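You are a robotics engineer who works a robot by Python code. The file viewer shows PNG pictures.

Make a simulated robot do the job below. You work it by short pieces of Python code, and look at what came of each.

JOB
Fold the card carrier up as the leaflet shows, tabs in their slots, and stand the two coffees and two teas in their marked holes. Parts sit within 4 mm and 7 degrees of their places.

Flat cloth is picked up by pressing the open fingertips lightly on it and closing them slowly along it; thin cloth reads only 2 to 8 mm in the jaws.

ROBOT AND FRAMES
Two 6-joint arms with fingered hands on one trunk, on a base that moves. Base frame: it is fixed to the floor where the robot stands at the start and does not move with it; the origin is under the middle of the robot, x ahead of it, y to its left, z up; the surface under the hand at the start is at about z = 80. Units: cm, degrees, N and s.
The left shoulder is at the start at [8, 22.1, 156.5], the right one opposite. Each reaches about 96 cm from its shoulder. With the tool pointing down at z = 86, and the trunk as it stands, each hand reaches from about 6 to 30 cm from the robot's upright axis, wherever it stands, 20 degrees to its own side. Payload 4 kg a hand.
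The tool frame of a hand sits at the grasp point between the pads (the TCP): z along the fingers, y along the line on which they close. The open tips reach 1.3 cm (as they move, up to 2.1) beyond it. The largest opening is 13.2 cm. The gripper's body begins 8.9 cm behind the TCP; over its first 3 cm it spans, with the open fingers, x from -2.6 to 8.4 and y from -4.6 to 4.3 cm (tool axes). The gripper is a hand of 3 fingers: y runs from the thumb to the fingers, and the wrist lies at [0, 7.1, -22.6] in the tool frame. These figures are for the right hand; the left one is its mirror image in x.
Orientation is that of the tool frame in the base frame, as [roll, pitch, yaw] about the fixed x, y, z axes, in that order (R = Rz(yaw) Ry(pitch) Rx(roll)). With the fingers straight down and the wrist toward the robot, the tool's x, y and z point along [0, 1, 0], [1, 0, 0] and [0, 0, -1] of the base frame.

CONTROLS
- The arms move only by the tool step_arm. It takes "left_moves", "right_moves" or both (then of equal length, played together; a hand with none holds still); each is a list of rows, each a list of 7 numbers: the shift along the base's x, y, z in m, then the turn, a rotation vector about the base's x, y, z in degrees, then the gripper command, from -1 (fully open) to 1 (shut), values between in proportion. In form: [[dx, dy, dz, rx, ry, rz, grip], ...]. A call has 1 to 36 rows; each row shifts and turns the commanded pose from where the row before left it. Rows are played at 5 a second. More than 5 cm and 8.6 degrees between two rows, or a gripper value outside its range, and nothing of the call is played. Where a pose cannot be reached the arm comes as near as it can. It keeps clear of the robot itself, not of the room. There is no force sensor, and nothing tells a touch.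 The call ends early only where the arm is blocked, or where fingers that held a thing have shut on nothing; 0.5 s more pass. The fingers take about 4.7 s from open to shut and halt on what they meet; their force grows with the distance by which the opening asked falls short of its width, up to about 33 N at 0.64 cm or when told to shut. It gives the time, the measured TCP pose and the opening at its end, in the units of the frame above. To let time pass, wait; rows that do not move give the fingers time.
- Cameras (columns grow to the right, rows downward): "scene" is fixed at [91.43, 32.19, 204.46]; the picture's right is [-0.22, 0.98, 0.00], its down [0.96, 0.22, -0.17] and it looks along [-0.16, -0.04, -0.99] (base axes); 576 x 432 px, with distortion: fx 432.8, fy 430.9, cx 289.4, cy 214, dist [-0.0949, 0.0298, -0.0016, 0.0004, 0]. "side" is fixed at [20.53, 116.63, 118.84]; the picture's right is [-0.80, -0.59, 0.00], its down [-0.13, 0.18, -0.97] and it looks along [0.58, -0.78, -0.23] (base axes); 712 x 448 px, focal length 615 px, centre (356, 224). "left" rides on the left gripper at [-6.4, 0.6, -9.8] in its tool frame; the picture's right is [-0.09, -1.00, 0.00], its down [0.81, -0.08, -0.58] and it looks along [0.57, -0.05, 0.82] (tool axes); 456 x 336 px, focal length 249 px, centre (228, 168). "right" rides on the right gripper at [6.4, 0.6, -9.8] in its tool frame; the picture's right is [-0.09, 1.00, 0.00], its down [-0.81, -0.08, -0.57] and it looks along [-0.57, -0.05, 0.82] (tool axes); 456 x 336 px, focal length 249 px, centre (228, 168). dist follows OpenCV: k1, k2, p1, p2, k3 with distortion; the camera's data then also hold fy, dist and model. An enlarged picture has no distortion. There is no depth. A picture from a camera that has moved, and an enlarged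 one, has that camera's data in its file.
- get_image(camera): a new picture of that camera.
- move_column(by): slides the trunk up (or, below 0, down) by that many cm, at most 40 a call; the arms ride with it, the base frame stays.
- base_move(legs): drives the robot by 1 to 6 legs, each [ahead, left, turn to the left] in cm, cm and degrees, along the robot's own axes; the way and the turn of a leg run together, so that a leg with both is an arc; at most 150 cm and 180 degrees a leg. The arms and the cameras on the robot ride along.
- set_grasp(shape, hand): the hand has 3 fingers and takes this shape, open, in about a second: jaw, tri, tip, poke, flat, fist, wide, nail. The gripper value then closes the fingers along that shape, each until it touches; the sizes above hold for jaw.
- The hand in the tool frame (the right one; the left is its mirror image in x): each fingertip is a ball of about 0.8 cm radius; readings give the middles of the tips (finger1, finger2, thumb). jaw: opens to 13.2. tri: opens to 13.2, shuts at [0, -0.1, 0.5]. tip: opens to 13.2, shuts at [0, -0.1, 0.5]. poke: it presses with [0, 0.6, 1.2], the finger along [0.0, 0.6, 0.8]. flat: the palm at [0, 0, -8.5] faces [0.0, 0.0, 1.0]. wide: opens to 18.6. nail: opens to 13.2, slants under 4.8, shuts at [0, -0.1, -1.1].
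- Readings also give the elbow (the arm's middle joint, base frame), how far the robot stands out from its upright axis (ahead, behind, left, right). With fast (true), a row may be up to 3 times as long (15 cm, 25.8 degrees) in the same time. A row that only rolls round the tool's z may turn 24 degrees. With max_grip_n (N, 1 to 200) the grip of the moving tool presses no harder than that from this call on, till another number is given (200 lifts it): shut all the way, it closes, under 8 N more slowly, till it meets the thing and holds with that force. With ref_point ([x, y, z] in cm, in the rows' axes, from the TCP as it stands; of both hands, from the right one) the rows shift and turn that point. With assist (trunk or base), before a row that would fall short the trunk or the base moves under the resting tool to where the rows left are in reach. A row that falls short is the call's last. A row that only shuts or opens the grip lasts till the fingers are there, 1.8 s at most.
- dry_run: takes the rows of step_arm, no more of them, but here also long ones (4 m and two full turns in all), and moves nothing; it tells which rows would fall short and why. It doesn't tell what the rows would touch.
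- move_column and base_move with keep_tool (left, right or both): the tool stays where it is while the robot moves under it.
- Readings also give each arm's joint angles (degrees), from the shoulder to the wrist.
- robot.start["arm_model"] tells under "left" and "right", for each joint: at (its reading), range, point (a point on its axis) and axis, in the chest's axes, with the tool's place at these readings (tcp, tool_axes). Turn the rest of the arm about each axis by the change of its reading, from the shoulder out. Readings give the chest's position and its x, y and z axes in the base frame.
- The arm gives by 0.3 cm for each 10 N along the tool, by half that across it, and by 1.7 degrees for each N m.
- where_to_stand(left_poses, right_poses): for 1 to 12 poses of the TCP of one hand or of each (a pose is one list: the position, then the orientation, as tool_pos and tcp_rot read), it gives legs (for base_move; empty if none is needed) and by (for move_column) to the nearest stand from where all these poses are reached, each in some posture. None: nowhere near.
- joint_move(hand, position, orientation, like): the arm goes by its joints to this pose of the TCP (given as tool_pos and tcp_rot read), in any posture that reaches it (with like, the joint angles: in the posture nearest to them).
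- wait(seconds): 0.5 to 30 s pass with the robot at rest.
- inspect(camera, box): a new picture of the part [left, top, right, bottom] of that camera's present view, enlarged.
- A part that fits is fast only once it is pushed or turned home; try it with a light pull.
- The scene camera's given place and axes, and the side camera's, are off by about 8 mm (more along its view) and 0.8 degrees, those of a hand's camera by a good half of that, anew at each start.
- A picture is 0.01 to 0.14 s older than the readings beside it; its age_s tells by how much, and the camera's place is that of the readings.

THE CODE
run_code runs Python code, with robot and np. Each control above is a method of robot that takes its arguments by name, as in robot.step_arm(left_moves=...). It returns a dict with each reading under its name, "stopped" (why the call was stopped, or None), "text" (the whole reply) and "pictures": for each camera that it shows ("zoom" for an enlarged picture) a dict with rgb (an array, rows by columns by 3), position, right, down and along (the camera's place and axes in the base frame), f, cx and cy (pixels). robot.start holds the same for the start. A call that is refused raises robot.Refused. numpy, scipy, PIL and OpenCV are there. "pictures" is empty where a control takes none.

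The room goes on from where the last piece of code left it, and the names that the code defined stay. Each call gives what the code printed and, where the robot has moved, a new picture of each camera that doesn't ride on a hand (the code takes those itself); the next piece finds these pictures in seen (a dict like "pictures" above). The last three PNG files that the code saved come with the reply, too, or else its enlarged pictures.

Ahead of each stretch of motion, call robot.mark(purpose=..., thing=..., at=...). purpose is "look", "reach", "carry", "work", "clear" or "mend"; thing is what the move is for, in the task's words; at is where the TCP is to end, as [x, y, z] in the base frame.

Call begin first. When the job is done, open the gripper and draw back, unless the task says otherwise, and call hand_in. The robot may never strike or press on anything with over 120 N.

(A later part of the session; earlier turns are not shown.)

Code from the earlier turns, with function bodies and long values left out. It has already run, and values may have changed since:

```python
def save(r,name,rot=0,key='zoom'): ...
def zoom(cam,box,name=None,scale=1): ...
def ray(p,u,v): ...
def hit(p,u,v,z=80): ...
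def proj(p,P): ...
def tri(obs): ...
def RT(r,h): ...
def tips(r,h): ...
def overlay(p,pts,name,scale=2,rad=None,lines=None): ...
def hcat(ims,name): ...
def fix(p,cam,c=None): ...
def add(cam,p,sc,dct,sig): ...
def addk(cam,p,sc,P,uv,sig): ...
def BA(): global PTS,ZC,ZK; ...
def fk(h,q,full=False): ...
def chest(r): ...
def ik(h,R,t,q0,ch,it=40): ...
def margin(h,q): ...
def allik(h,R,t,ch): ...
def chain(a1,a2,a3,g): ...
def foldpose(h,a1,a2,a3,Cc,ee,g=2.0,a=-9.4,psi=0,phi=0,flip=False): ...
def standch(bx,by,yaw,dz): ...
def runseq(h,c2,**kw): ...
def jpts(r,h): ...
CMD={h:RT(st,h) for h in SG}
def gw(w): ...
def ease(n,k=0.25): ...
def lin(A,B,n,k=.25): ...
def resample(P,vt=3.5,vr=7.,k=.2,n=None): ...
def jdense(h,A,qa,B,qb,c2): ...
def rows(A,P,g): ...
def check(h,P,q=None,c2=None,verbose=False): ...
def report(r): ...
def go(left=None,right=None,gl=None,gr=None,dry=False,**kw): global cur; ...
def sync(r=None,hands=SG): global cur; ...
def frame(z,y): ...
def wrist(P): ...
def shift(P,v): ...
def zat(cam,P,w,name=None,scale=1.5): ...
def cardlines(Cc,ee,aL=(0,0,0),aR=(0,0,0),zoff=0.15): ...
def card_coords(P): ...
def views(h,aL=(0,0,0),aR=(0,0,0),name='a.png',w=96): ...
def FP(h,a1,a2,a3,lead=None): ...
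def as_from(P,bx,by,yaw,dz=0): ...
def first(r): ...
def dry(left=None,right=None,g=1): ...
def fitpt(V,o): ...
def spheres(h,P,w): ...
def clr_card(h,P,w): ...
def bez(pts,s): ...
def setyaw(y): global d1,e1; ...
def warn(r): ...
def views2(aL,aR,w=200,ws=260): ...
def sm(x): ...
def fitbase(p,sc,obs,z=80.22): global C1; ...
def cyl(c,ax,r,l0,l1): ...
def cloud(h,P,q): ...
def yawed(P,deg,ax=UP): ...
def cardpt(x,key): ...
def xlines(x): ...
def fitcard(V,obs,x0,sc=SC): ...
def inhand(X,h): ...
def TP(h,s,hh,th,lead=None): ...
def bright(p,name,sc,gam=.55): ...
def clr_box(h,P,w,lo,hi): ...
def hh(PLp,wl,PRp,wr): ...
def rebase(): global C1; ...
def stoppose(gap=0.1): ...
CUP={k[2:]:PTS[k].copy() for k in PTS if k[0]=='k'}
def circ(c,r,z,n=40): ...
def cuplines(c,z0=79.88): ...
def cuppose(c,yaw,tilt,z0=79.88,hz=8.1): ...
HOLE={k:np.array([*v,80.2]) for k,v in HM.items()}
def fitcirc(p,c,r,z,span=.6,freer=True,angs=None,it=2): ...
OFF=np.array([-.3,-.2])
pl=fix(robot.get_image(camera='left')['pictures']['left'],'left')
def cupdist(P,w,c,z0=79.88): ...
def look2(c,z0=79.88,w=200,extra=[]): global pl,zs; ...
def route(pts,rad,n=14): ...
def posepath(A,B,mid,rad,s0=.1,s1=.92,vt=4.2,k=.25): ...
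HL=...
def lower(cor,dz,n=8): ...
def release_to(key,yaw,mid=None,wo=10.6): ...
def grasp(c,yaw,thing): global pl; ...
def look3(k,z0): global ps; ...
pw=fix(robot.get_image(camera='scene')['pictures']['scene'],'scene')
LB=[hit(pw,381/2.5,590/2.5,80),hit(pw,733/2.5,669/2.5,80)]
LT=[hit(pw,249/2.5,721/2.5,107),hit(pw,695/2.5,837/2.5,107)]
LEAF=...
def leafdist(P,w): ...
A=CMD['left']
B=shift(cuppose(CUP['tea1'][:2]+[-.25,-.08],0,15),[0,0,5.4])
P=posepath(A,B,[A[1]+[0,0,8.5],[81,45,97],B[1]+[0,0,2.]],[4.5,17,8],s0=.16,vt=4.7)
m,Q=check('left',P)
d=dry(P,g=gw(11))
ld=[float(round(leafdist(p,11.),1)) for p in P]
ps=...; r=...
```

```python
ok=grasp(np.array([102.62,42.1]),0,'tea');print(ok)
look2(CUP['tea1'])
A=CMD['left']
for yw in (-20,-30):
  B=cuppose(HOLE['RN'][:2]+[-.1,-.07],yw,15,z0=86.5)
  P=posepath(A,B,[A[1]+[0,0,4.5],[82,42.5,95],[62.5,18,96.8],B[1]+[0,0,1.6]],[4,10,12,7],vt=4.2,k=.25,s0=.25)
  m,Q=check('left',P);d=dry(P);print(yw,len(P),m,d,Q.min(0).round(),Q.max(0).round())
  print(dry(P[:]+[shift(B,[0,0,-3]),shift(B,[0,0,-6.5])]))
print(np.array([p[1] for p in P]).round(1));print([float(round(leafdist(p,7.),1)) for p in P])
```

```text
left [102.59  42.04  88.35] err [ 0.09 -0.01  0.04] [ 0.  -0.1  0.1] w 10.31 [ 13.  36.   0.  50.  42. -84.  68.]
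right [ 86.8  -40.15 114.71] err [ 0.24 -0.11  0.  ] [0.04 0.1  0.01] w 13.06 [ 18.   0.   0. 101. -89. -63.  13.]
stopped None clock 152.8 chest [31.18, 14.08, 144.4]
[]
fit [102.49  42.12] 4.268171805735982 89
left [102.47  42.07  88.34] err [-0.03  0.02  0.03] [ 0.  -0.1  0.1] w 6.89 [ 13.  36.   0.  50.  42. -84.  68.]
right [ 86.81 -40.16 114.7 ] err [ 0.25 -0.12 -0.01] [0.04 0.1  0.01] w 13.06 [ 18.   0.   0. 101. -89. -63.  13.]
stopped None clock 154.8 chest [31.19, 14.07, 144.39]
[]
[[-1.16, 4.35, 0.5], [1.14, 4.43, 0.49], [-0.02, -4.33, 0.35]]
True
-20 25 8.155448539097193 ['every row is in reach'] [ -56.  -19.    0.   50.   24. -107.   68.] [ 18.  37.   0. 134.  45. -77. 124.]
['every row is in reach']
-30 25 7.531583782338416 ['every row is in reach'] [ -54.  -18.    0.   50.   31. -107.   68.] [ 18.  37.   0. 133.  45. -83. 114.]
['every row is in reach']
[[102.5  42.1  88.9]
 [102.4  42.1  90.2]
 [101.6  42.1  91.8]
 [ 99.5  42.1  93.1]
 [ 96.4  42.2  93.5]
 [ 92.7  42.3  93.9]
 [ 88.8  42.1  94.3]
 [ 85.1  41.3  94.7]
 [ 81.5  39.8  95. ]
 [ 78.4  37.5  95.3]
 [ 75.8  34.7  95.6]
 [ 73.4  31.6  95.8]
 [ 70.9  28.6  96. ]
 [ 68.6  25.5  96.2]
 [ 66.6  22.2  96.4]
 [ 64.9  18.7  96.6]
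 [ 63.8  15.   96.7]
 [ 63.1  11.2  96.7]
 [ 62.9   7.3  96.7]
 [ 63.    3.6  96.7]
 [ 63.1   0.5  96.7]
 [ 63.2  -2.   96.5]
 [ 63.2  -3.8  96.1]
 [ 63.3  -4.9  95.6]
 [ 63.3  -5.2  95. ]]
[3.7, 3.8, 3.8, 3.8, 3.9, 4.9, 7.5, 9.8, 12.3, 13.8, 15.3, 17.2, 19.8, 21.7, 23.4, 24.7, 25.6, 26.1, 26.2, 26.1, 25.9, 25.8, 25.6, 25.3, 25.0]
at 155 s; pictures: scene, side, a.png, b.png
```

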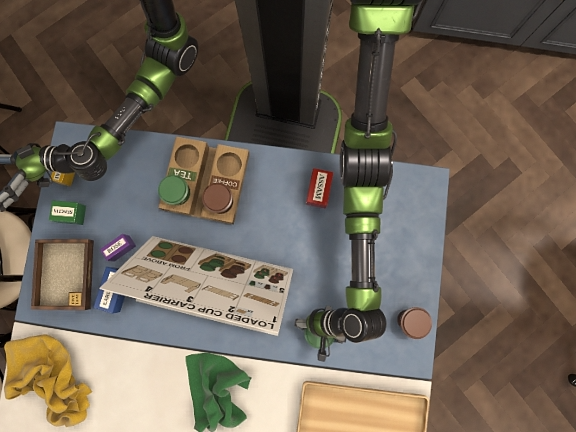

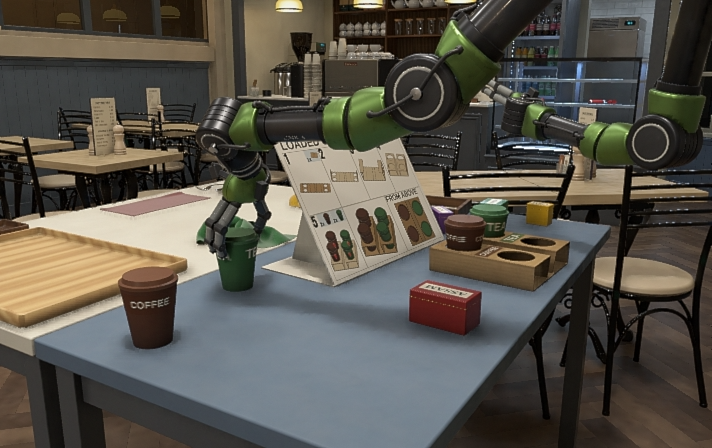

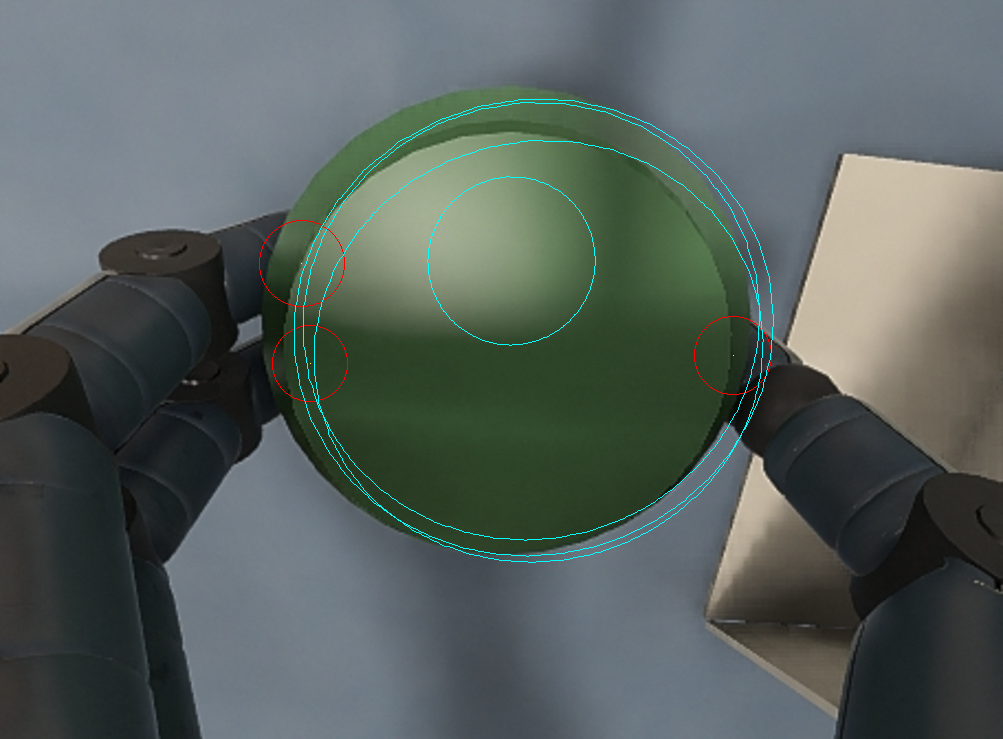

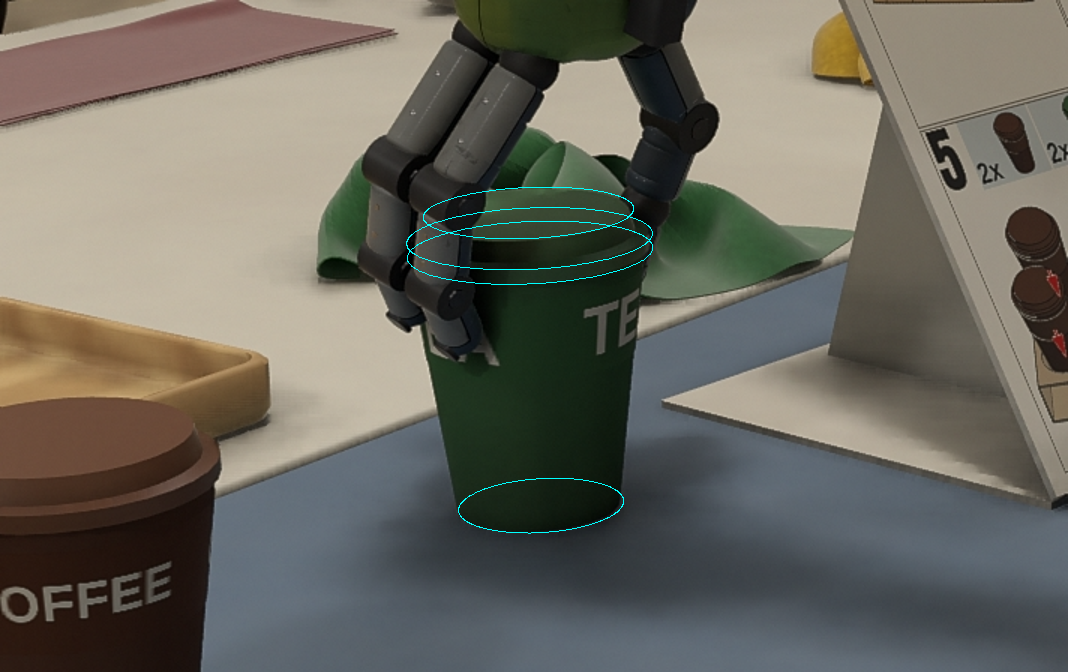

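```python
B=cuppose(HOLE['RN'][:2]+[-.15,-.15],-20,15,z0=86.5)
P=posepath(A,B,[A[1]+[0,0,4.5],[82,42.5,95.6],[62.5,18,97],B[1]+[0,0,1.6]],[4,10,12,7],vt=4.2,k=.25,s0=.25)
d=dry(P);print(d)
if 'every row' in d[0]:
    robot.mark(purpose='carry',thing='tea',at=[float(x) for x in B[1]-[0,0,6.45]])
    r=go(P);warn(r);print(r['left_fingertips'])
    look3('RN',86.65)
```

```text
['every row is in reach']
left [63.17 -5.25 95.02] err [-0.04  0.05 -0.01] [ 0.06 -0.13  0.03] w 6.87 [-57.   3.   0. 110.  24. -77. 124.]
right [ 86.74 -40.09 114.48] err [ 0.18 -0.05 -0.23] [0.05 0.3  0.01] w 13.06 [ 18.   0.   0. 100. -89. -63.  13.]
stopped None clock 160.9 chest [31.01, 13.95, 144.5]
[]
[[-1.16, 4.35, 0.5], [1.27, 4.27, 0.52], [-0.02, -4.33, 0.35]]
at 161 s; pictures: scene, side, a.png, b.png, c.png
```

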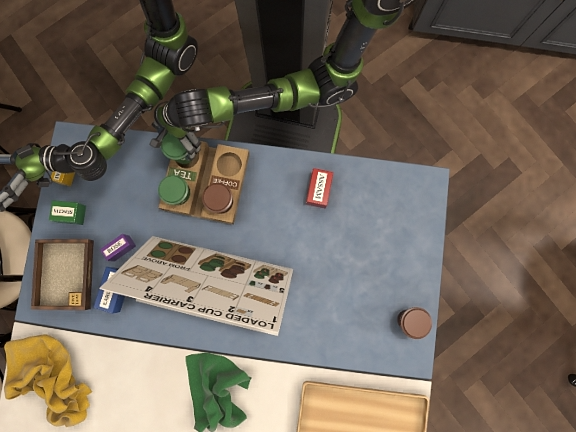

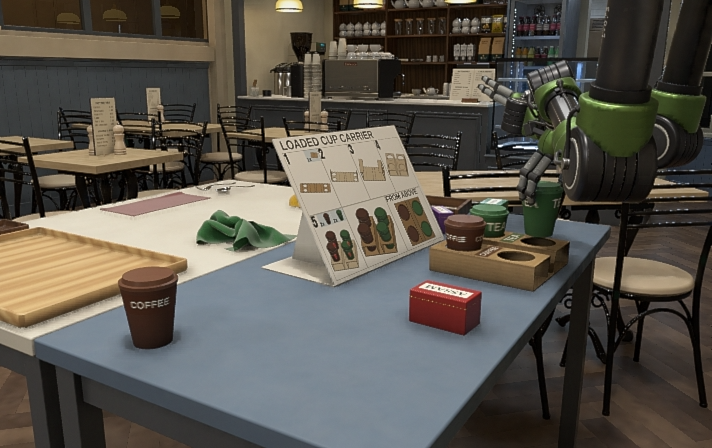

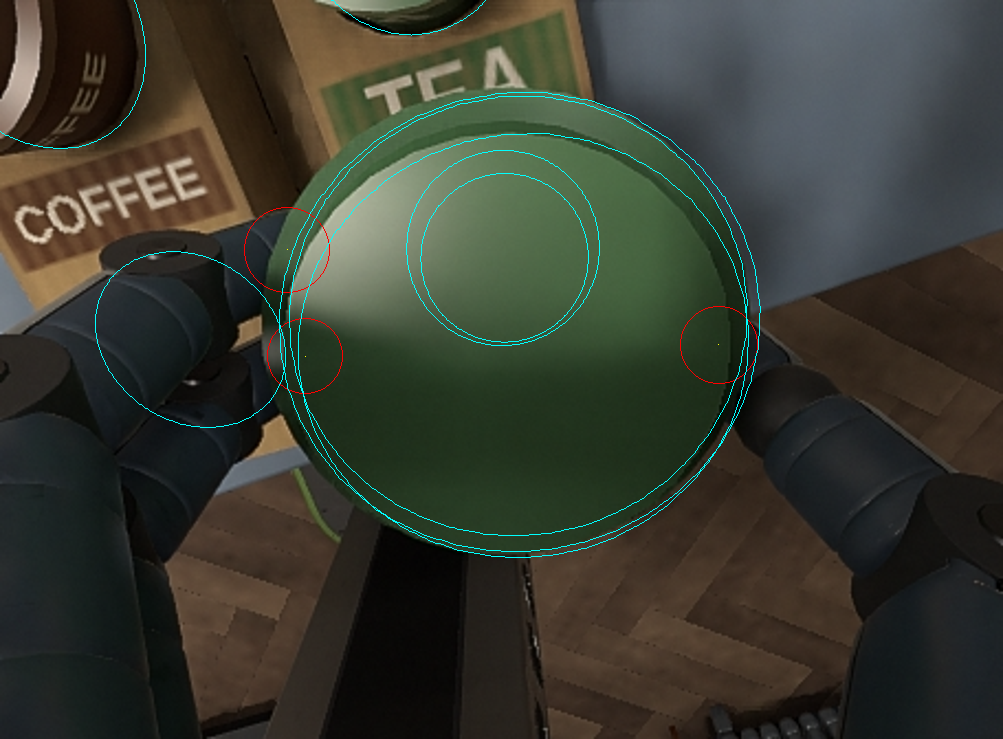

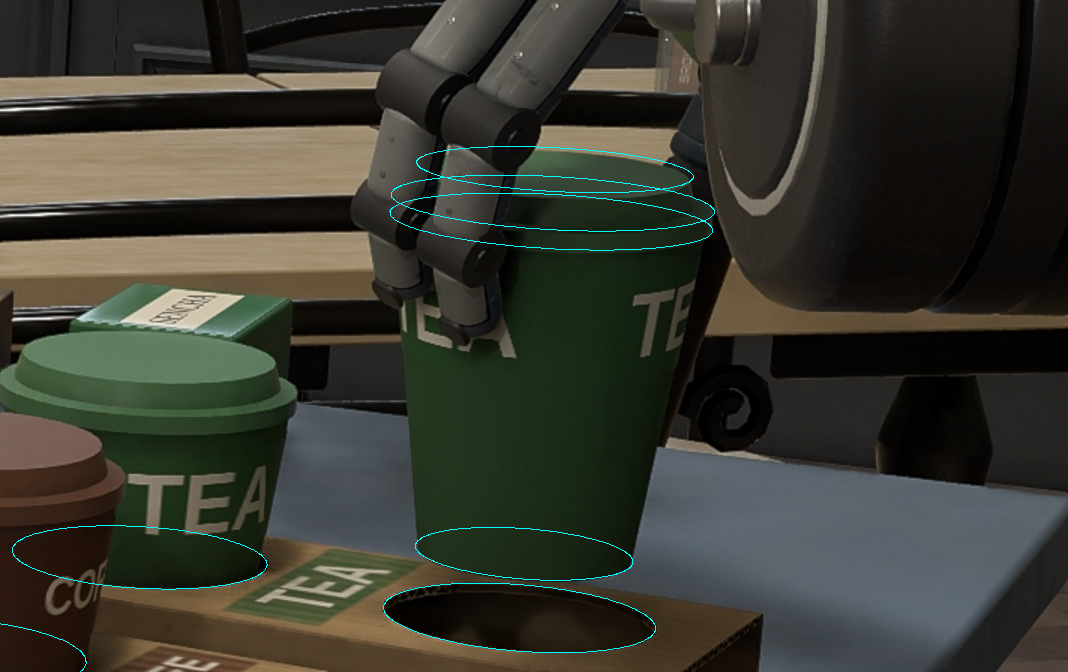

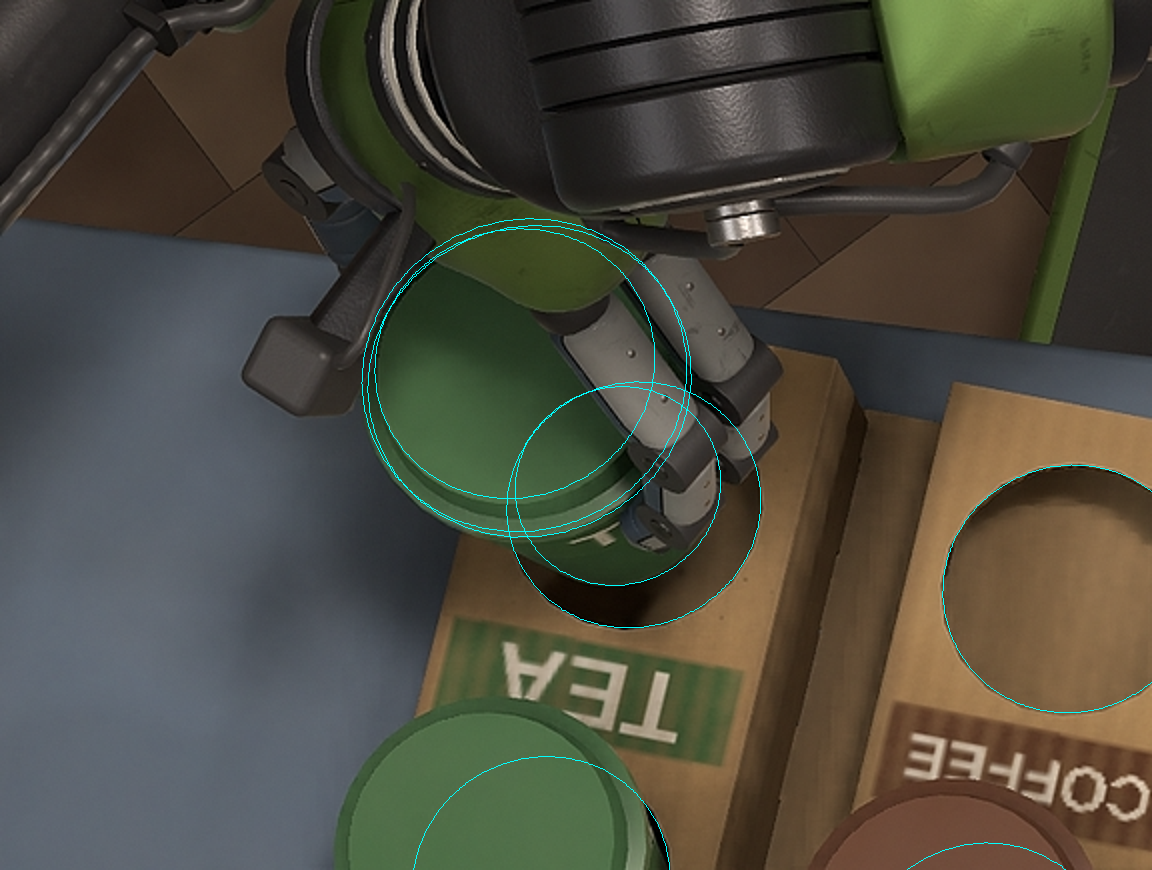

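```python
P=lower([0,.05],6.48)
robot.mark(purpose='carry',thing='tea',at=[float(x) for x in P[-1][1]])
r=go(P);warn(r);print(r['left_fingertips'])
look3('RN',80.2)
A=CMD['left'];B=shift(cuppose(CUP['cof2'][:2]+[-.3,-.2],25,15),[0,0,5.4])
P=posepath(A,B,[A[1]+[0,0,8.5],B[1]+[0,0,2.]],[4.,8],s0=.14,vt=4.8,k=.2)
m,Q=check('left',P);d=dry(P,g=gw(11));print(len(P),m,d,Q.min(0).round());ld=[float(round(leafdist(p,11.),1)) for p in P];print(min(ld))
for k in ('RN','RF','LF'): print(k,[float(round(cupdist(p,10.4,HOLE[k][:2]+[-.1,-.07],80.2),1)) for p in [A]+P[:9]])
```

```text
left [63.18 -5.03 88.53] err [-0.03  0.22 -0.02] [0.12 0.06 0.13] w 6.87 [-57.   1.   0. 101.  25. -68. 119.]
right [ 86.73 -40.08 114.49] err [ 0.17 -0.04 -0.22] [0.05 0.3  0.01] w 13.06 [ 18.   0.   0. 100. -89. -63.  13.]
stopped None clock 162.9 chest [31.0, 13.95, 144.51]
[]
[[-1.16, 4.35, 0.5], [1.27, 4.27, 0.52], [-0.02, -4.33, 0.35]]
23 16.723419645133234 ['every row is in reach'] [-56.  -7.   0.  61.  24. -98.  76.]
9.2
RN [0.7, 1.0, 1.2, 2.9, 4.7, 4.8, 5.1, 7.6, 11.2, 15.2]
RF [4.3, 4.3, 4.4, 5.8, 7.9, 7.9, 7.3, 8.1, 10.2, 13.1]
LF [5.6, 5.7, 5.8, 6.8, 6.7, 5.2, 5.0, 5.8, 4.6, 4.6]
at 163 s; pictures: scene, side, a.png, b.png, c.png
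```

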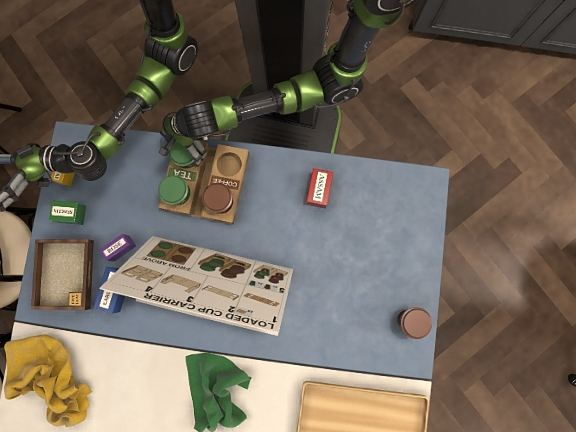

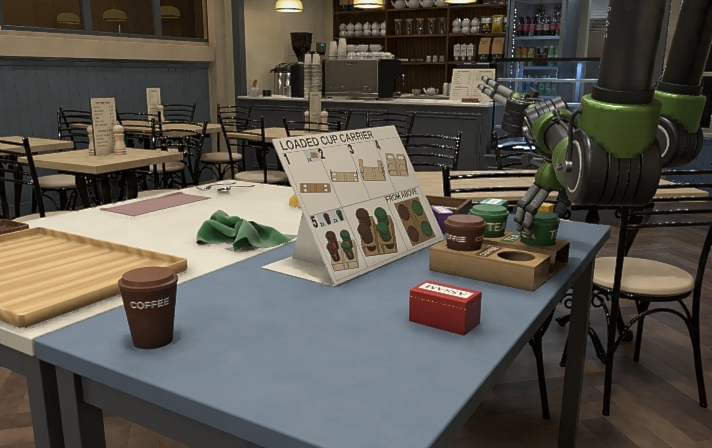

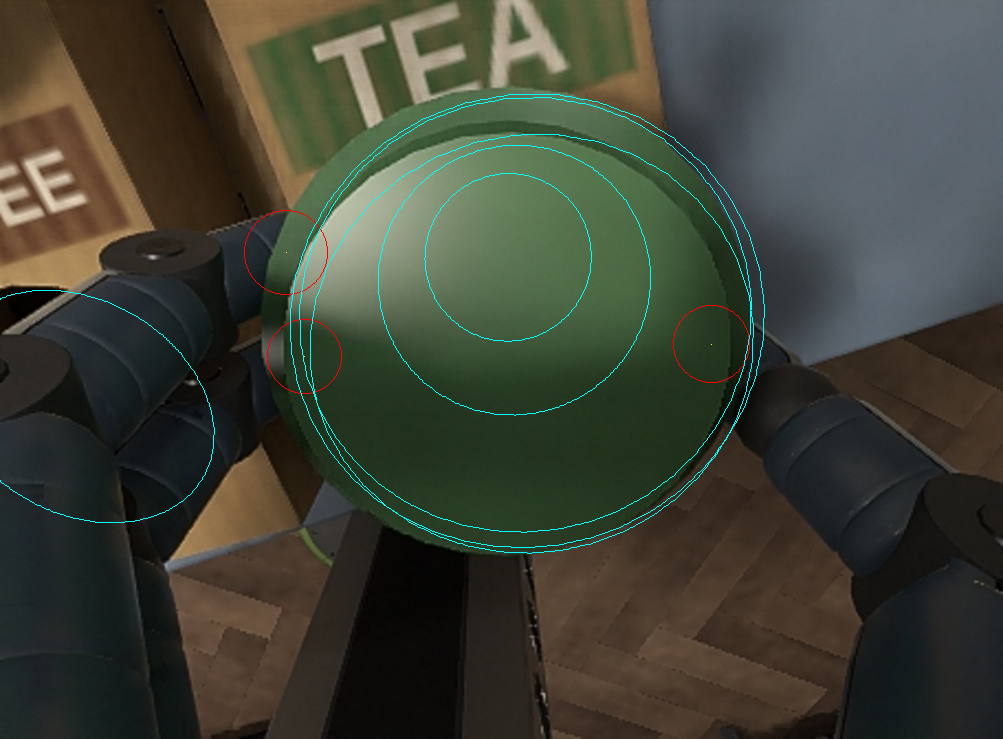

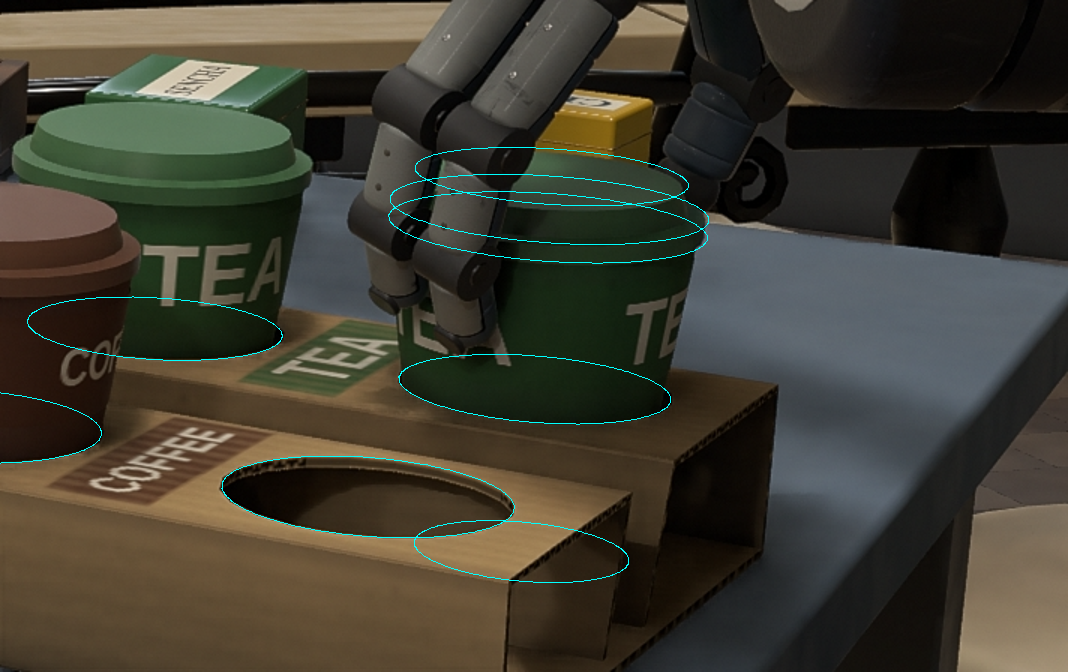

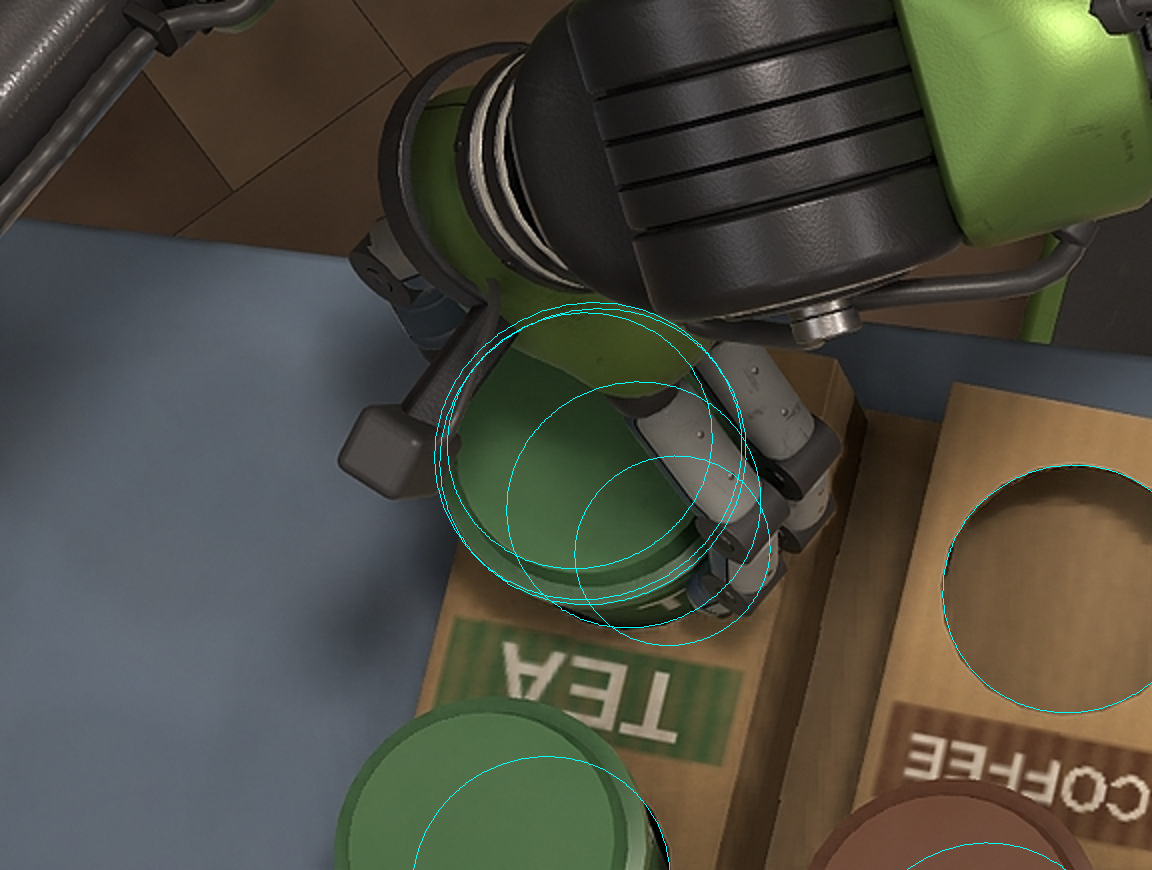

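```python
robot.mark(purpose='clear',thing='tea',at=[float(x) for x in CMD['left'][1]])
r=go([CMD['left']],gl=gw(10.5));warn(r)
if r['left_gripper_width']>9.9:
    robot.mark(purpose='reach',thing='coffee',at=[float(x) for x in P[-1][1]-[0,0,5.4]])
    r=go(P,gl=[gw(10.5)]*3+[gw(11.2)]*(len(P)-3));warn(r)
    look2(CUP['cof2'])
    cf=fitcirc(pl,CUP['cof2'][:2]+OFF,4.18,89.55);print(cf,CUP['cof2'])
    ps=fix(zat('scene',[68.7,1.3,86],130),'scene');overlay(ps,None,'c.png',2,lines=sum([cuplines(HOLE[k],80.2)[2:] for k in ('RF','LF','RN')],[])+HL)
```

```text
left [63.24 -5.15 88.58] err [0.03 0.1  0.03] [0.12 0.06 0.13] w 10.61 [-57.   1.   0. 101.  25. -68. 119.]
right [ 86.73 -40.08 114.5 ] err [ 0.17 -0.04 -0.21] [0.05 0.3  0.01] w 13.06 [ 18.   0.   0. 100. -89. -63.  13.]
stopped None clock 164.1 chest [30.98, 13.96, 144.51]
[]
left [94.72 66.2  93.64] err [ 0.03 -0.09 -0.17] [-0.   0.   0.3] w 11.37 [ 36.  33.   0.  64.  42. -91.  77.]
right [ 86.68 -40.   114.65] err [ 0.12  0.04 -0.06] [0.  0.2 0.1] w 13.06 [ 18.   0.   0. 101. -89. -63.  13.]
stopped None clock 170.0 chest [31.16, 14.12, 144.42]
[]
(array([94.79, 66.39]), np.float64(4.170431022380525), 90) [95.09 66.54 90.49]
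at 170 s; pictures: scene, side, a.png, b.png, c.png
```

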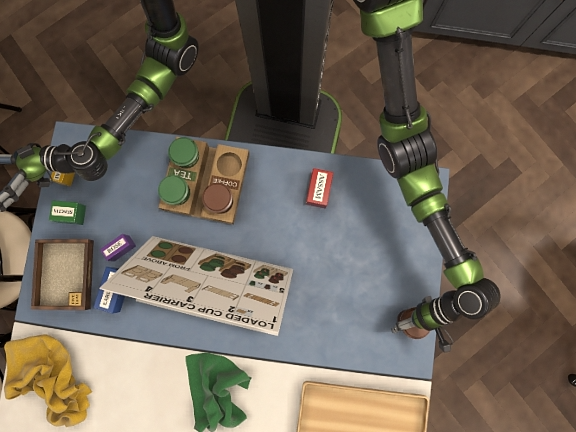

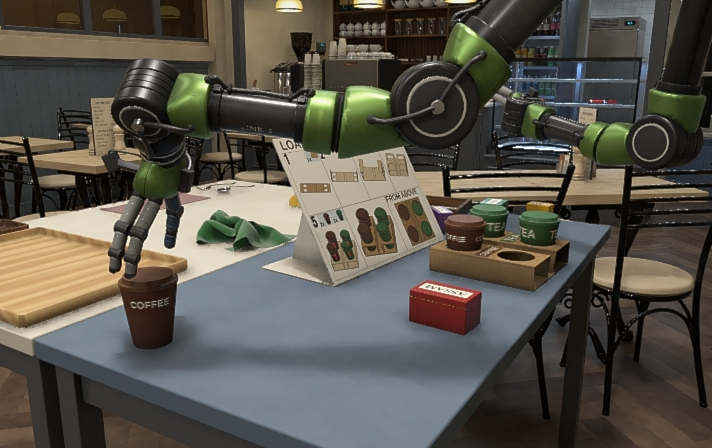

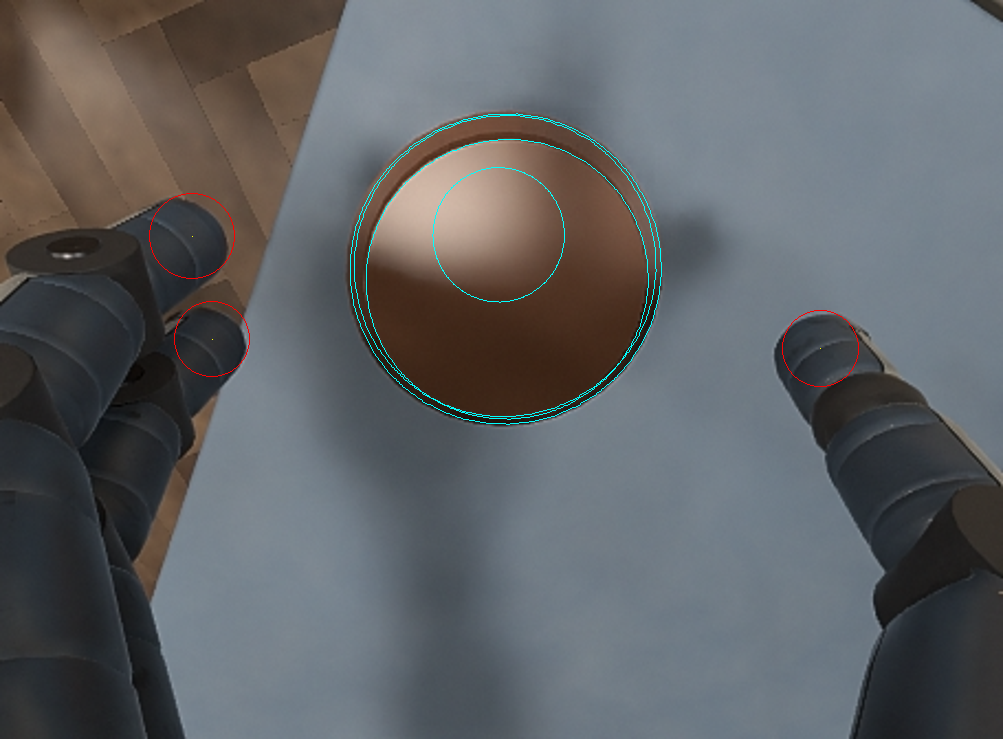

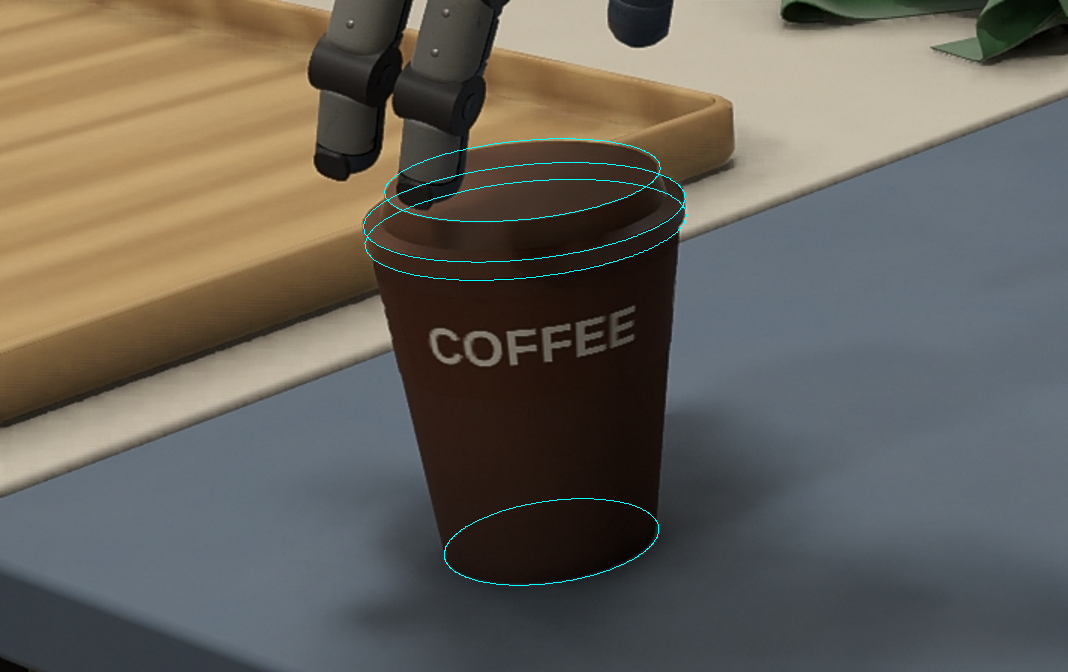

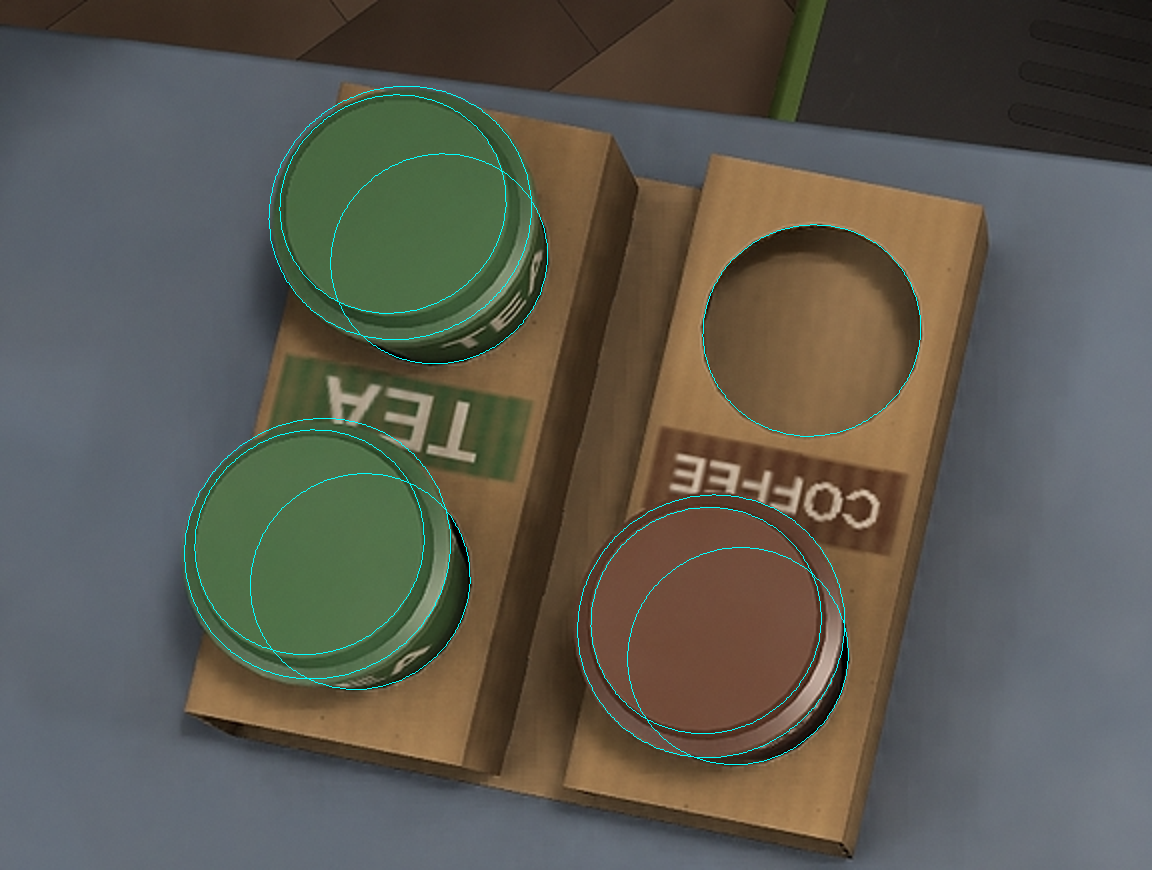

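```python
ok=grasp(np.array([94.74,66.42]),25,'coffee');print(ok)
look2(CUP['cof2'])
A=CMD['left']
B=cuppose(HOLE['LN'][:2]+[-.15,-.12],-20,15,z0=86.5)
P=posepath(A,B,[A[1]+[0,0,5.5],[64.5,20,97.],B[1]+[0,0,1.6]],[4.5,8,6],vt=4.2,k=.25,s0=.1)
m,Q=check('left',P);d=dry(P+[shift(B,[0,0,-3]),shift(B,[0,0,-6.5])]);print(len(P),m,d,Q.min(0).round(),Q.max(0).round())
print(np.array([p[1] for p in P]).round(1));print(min(leafdist(p,7.) for p in P),min(np.linalg.norm(p[1][:2]-HOLE['LF'][:2]) for p in P))
```

```text
left [94.65 66.58 88.35] err [0.02 0.26 0.04] [-0.13  0.05  0.27] w 10.28 [ 36.  34.   0.  53.  42. -84.  70.]
right [ 86.69 -39.99 114.66] err [ 0.13  0.05 -0.05] [0.  0.2 0.1] w 13.06 [ 18.   0.   0. 101. -89. -63.  13.]
stopped None clock 171.4 chest [31.16, 14.14, 144.42]
[]
fit [94.91 66.33] 4.215846258226201 88
left [94.71 66.47 88.31] err [ 0.08  0.15 -0.  ] [-0.04  0.09  0.3 ] w 6.92 [ 36.  34.   0.  53.  42. -84.  70.]
right [ 86.69 -40.   114.65] err [ 0.13  0.04 -0.06] [0.  0.2 0.1] w 13.06 [ 18.   0.   0. 101. -89. -63.  13.]
stopped None clock 173.5 chest [31.17, 14.13, 144.41]
[]
[[-1.2, 4.24, 0.48], [1.25, 4.14, 0.47], [-0.01, -4.49, 0.45]]
True
23 8.55623834532308 ['every row is in reach'] [ -43.  -19.    0.   53.   31. -106.   70.] [ 36.  35.   0. 133.  45. -83. 113.]
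[[94.6 66.3 89. ]
 [94.6 66.3 90.4]
 [94.2 65.7 92.3]
 [93.  63.8 93.8]
 [91.1 60.9 94.2]
 [88.9 57.6 94.4]
 [86.8 54.3 94.6]
 [84.6 50.9 94.9]
 [82.5 47.6 95.1]
 [80.3 44.3 95.3]
 [78.1 40.9 95.6]
 [76.  37.6 95.8]
 [73.8 34.3 96. ]
 [71.6 31.  96.2]
 [69.5 27.6 96.5]
 [67.4 24.2 96.7]
 [65.6 20.7 96.8]
 [64.3 16.9 96.9]
 [63.7 13.5 96.8]
 [63.3 10.8 96.6]
 [63.1  8.8 96.3]
 [62.9  7.6 95.6]
 [62.9  7.3 95. ]]
14.628407743631694 11.171631561677966
at 174 s; pictures: scene, side, a.png, b.png
```

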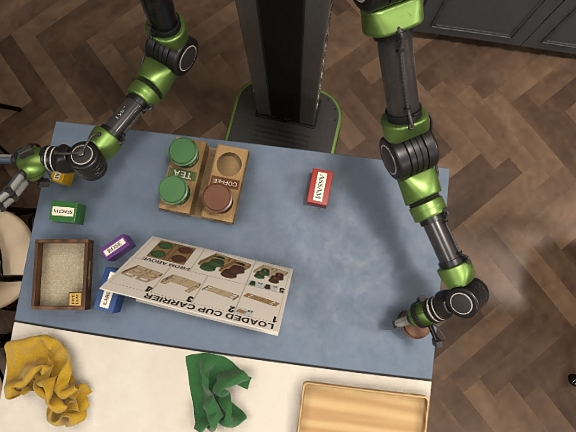

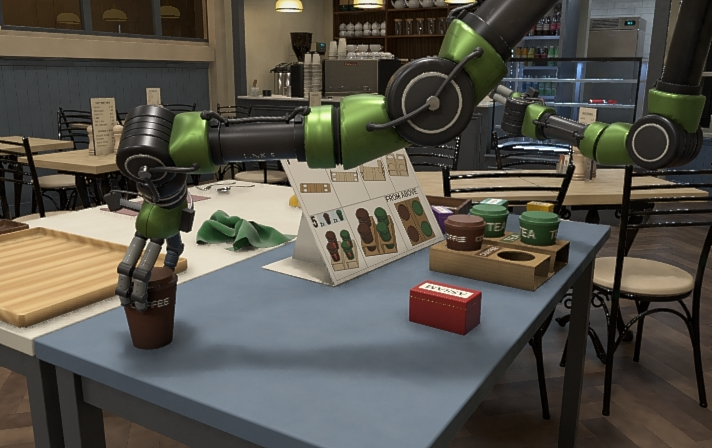

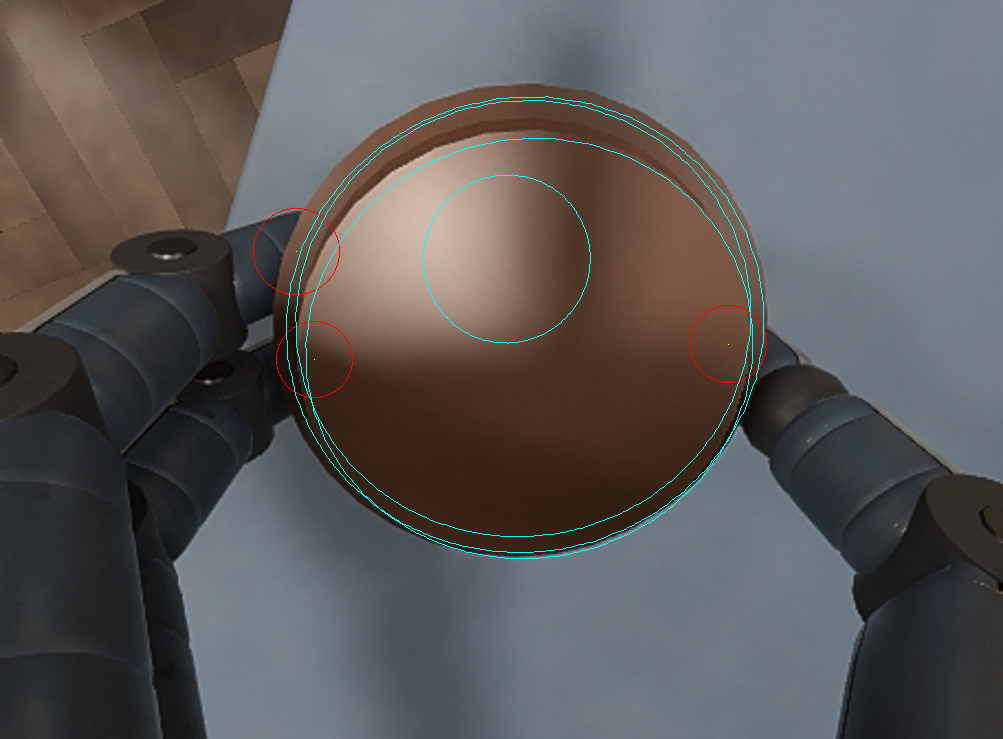

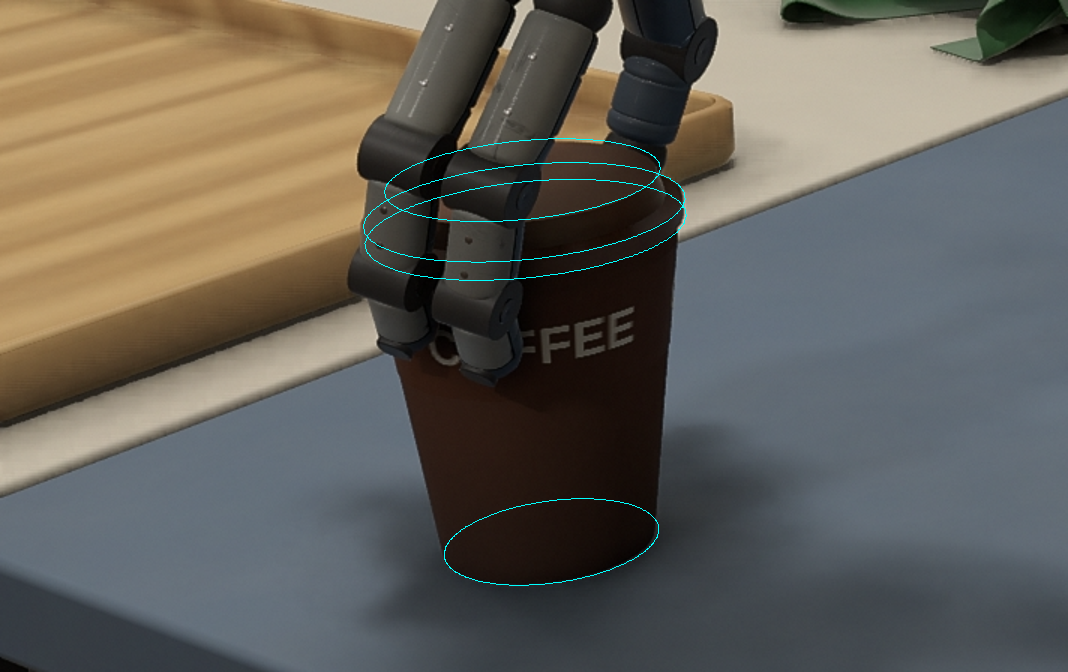

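```python
robot.mark(purpose='carry',thing='coffee',at=[float(x) for x in B[1]-[0,0,6.45]])
r=go(P);warn(r);print(r['left_fingertips'])
look3('LN',86.65)
```

```text
left [62.84  7.29 95.08] err [-0.02  0.    0.05] [ 0.36 -0.13  0.2 ] w 6.92 [-44. -12.   0. 125.  30. -83. 114.]
right [ 86.72 -40.04 114.62] err [ 0.16  0.   -0.09] [0.12 0.3  0.12] w 13.06 [ 18.   0.   0. 100. -89. -63.  13.]
stopped None clock 179.3 chest [31.03, 14.01, 144.48]
[]
[[-1.2, 4.24, 0.48], [1.25, 4.14, 0.47], [-0.01, -4.49, 0.45]]
at 179 s; pictures: scene, side, a.png, b.png, c.png
```

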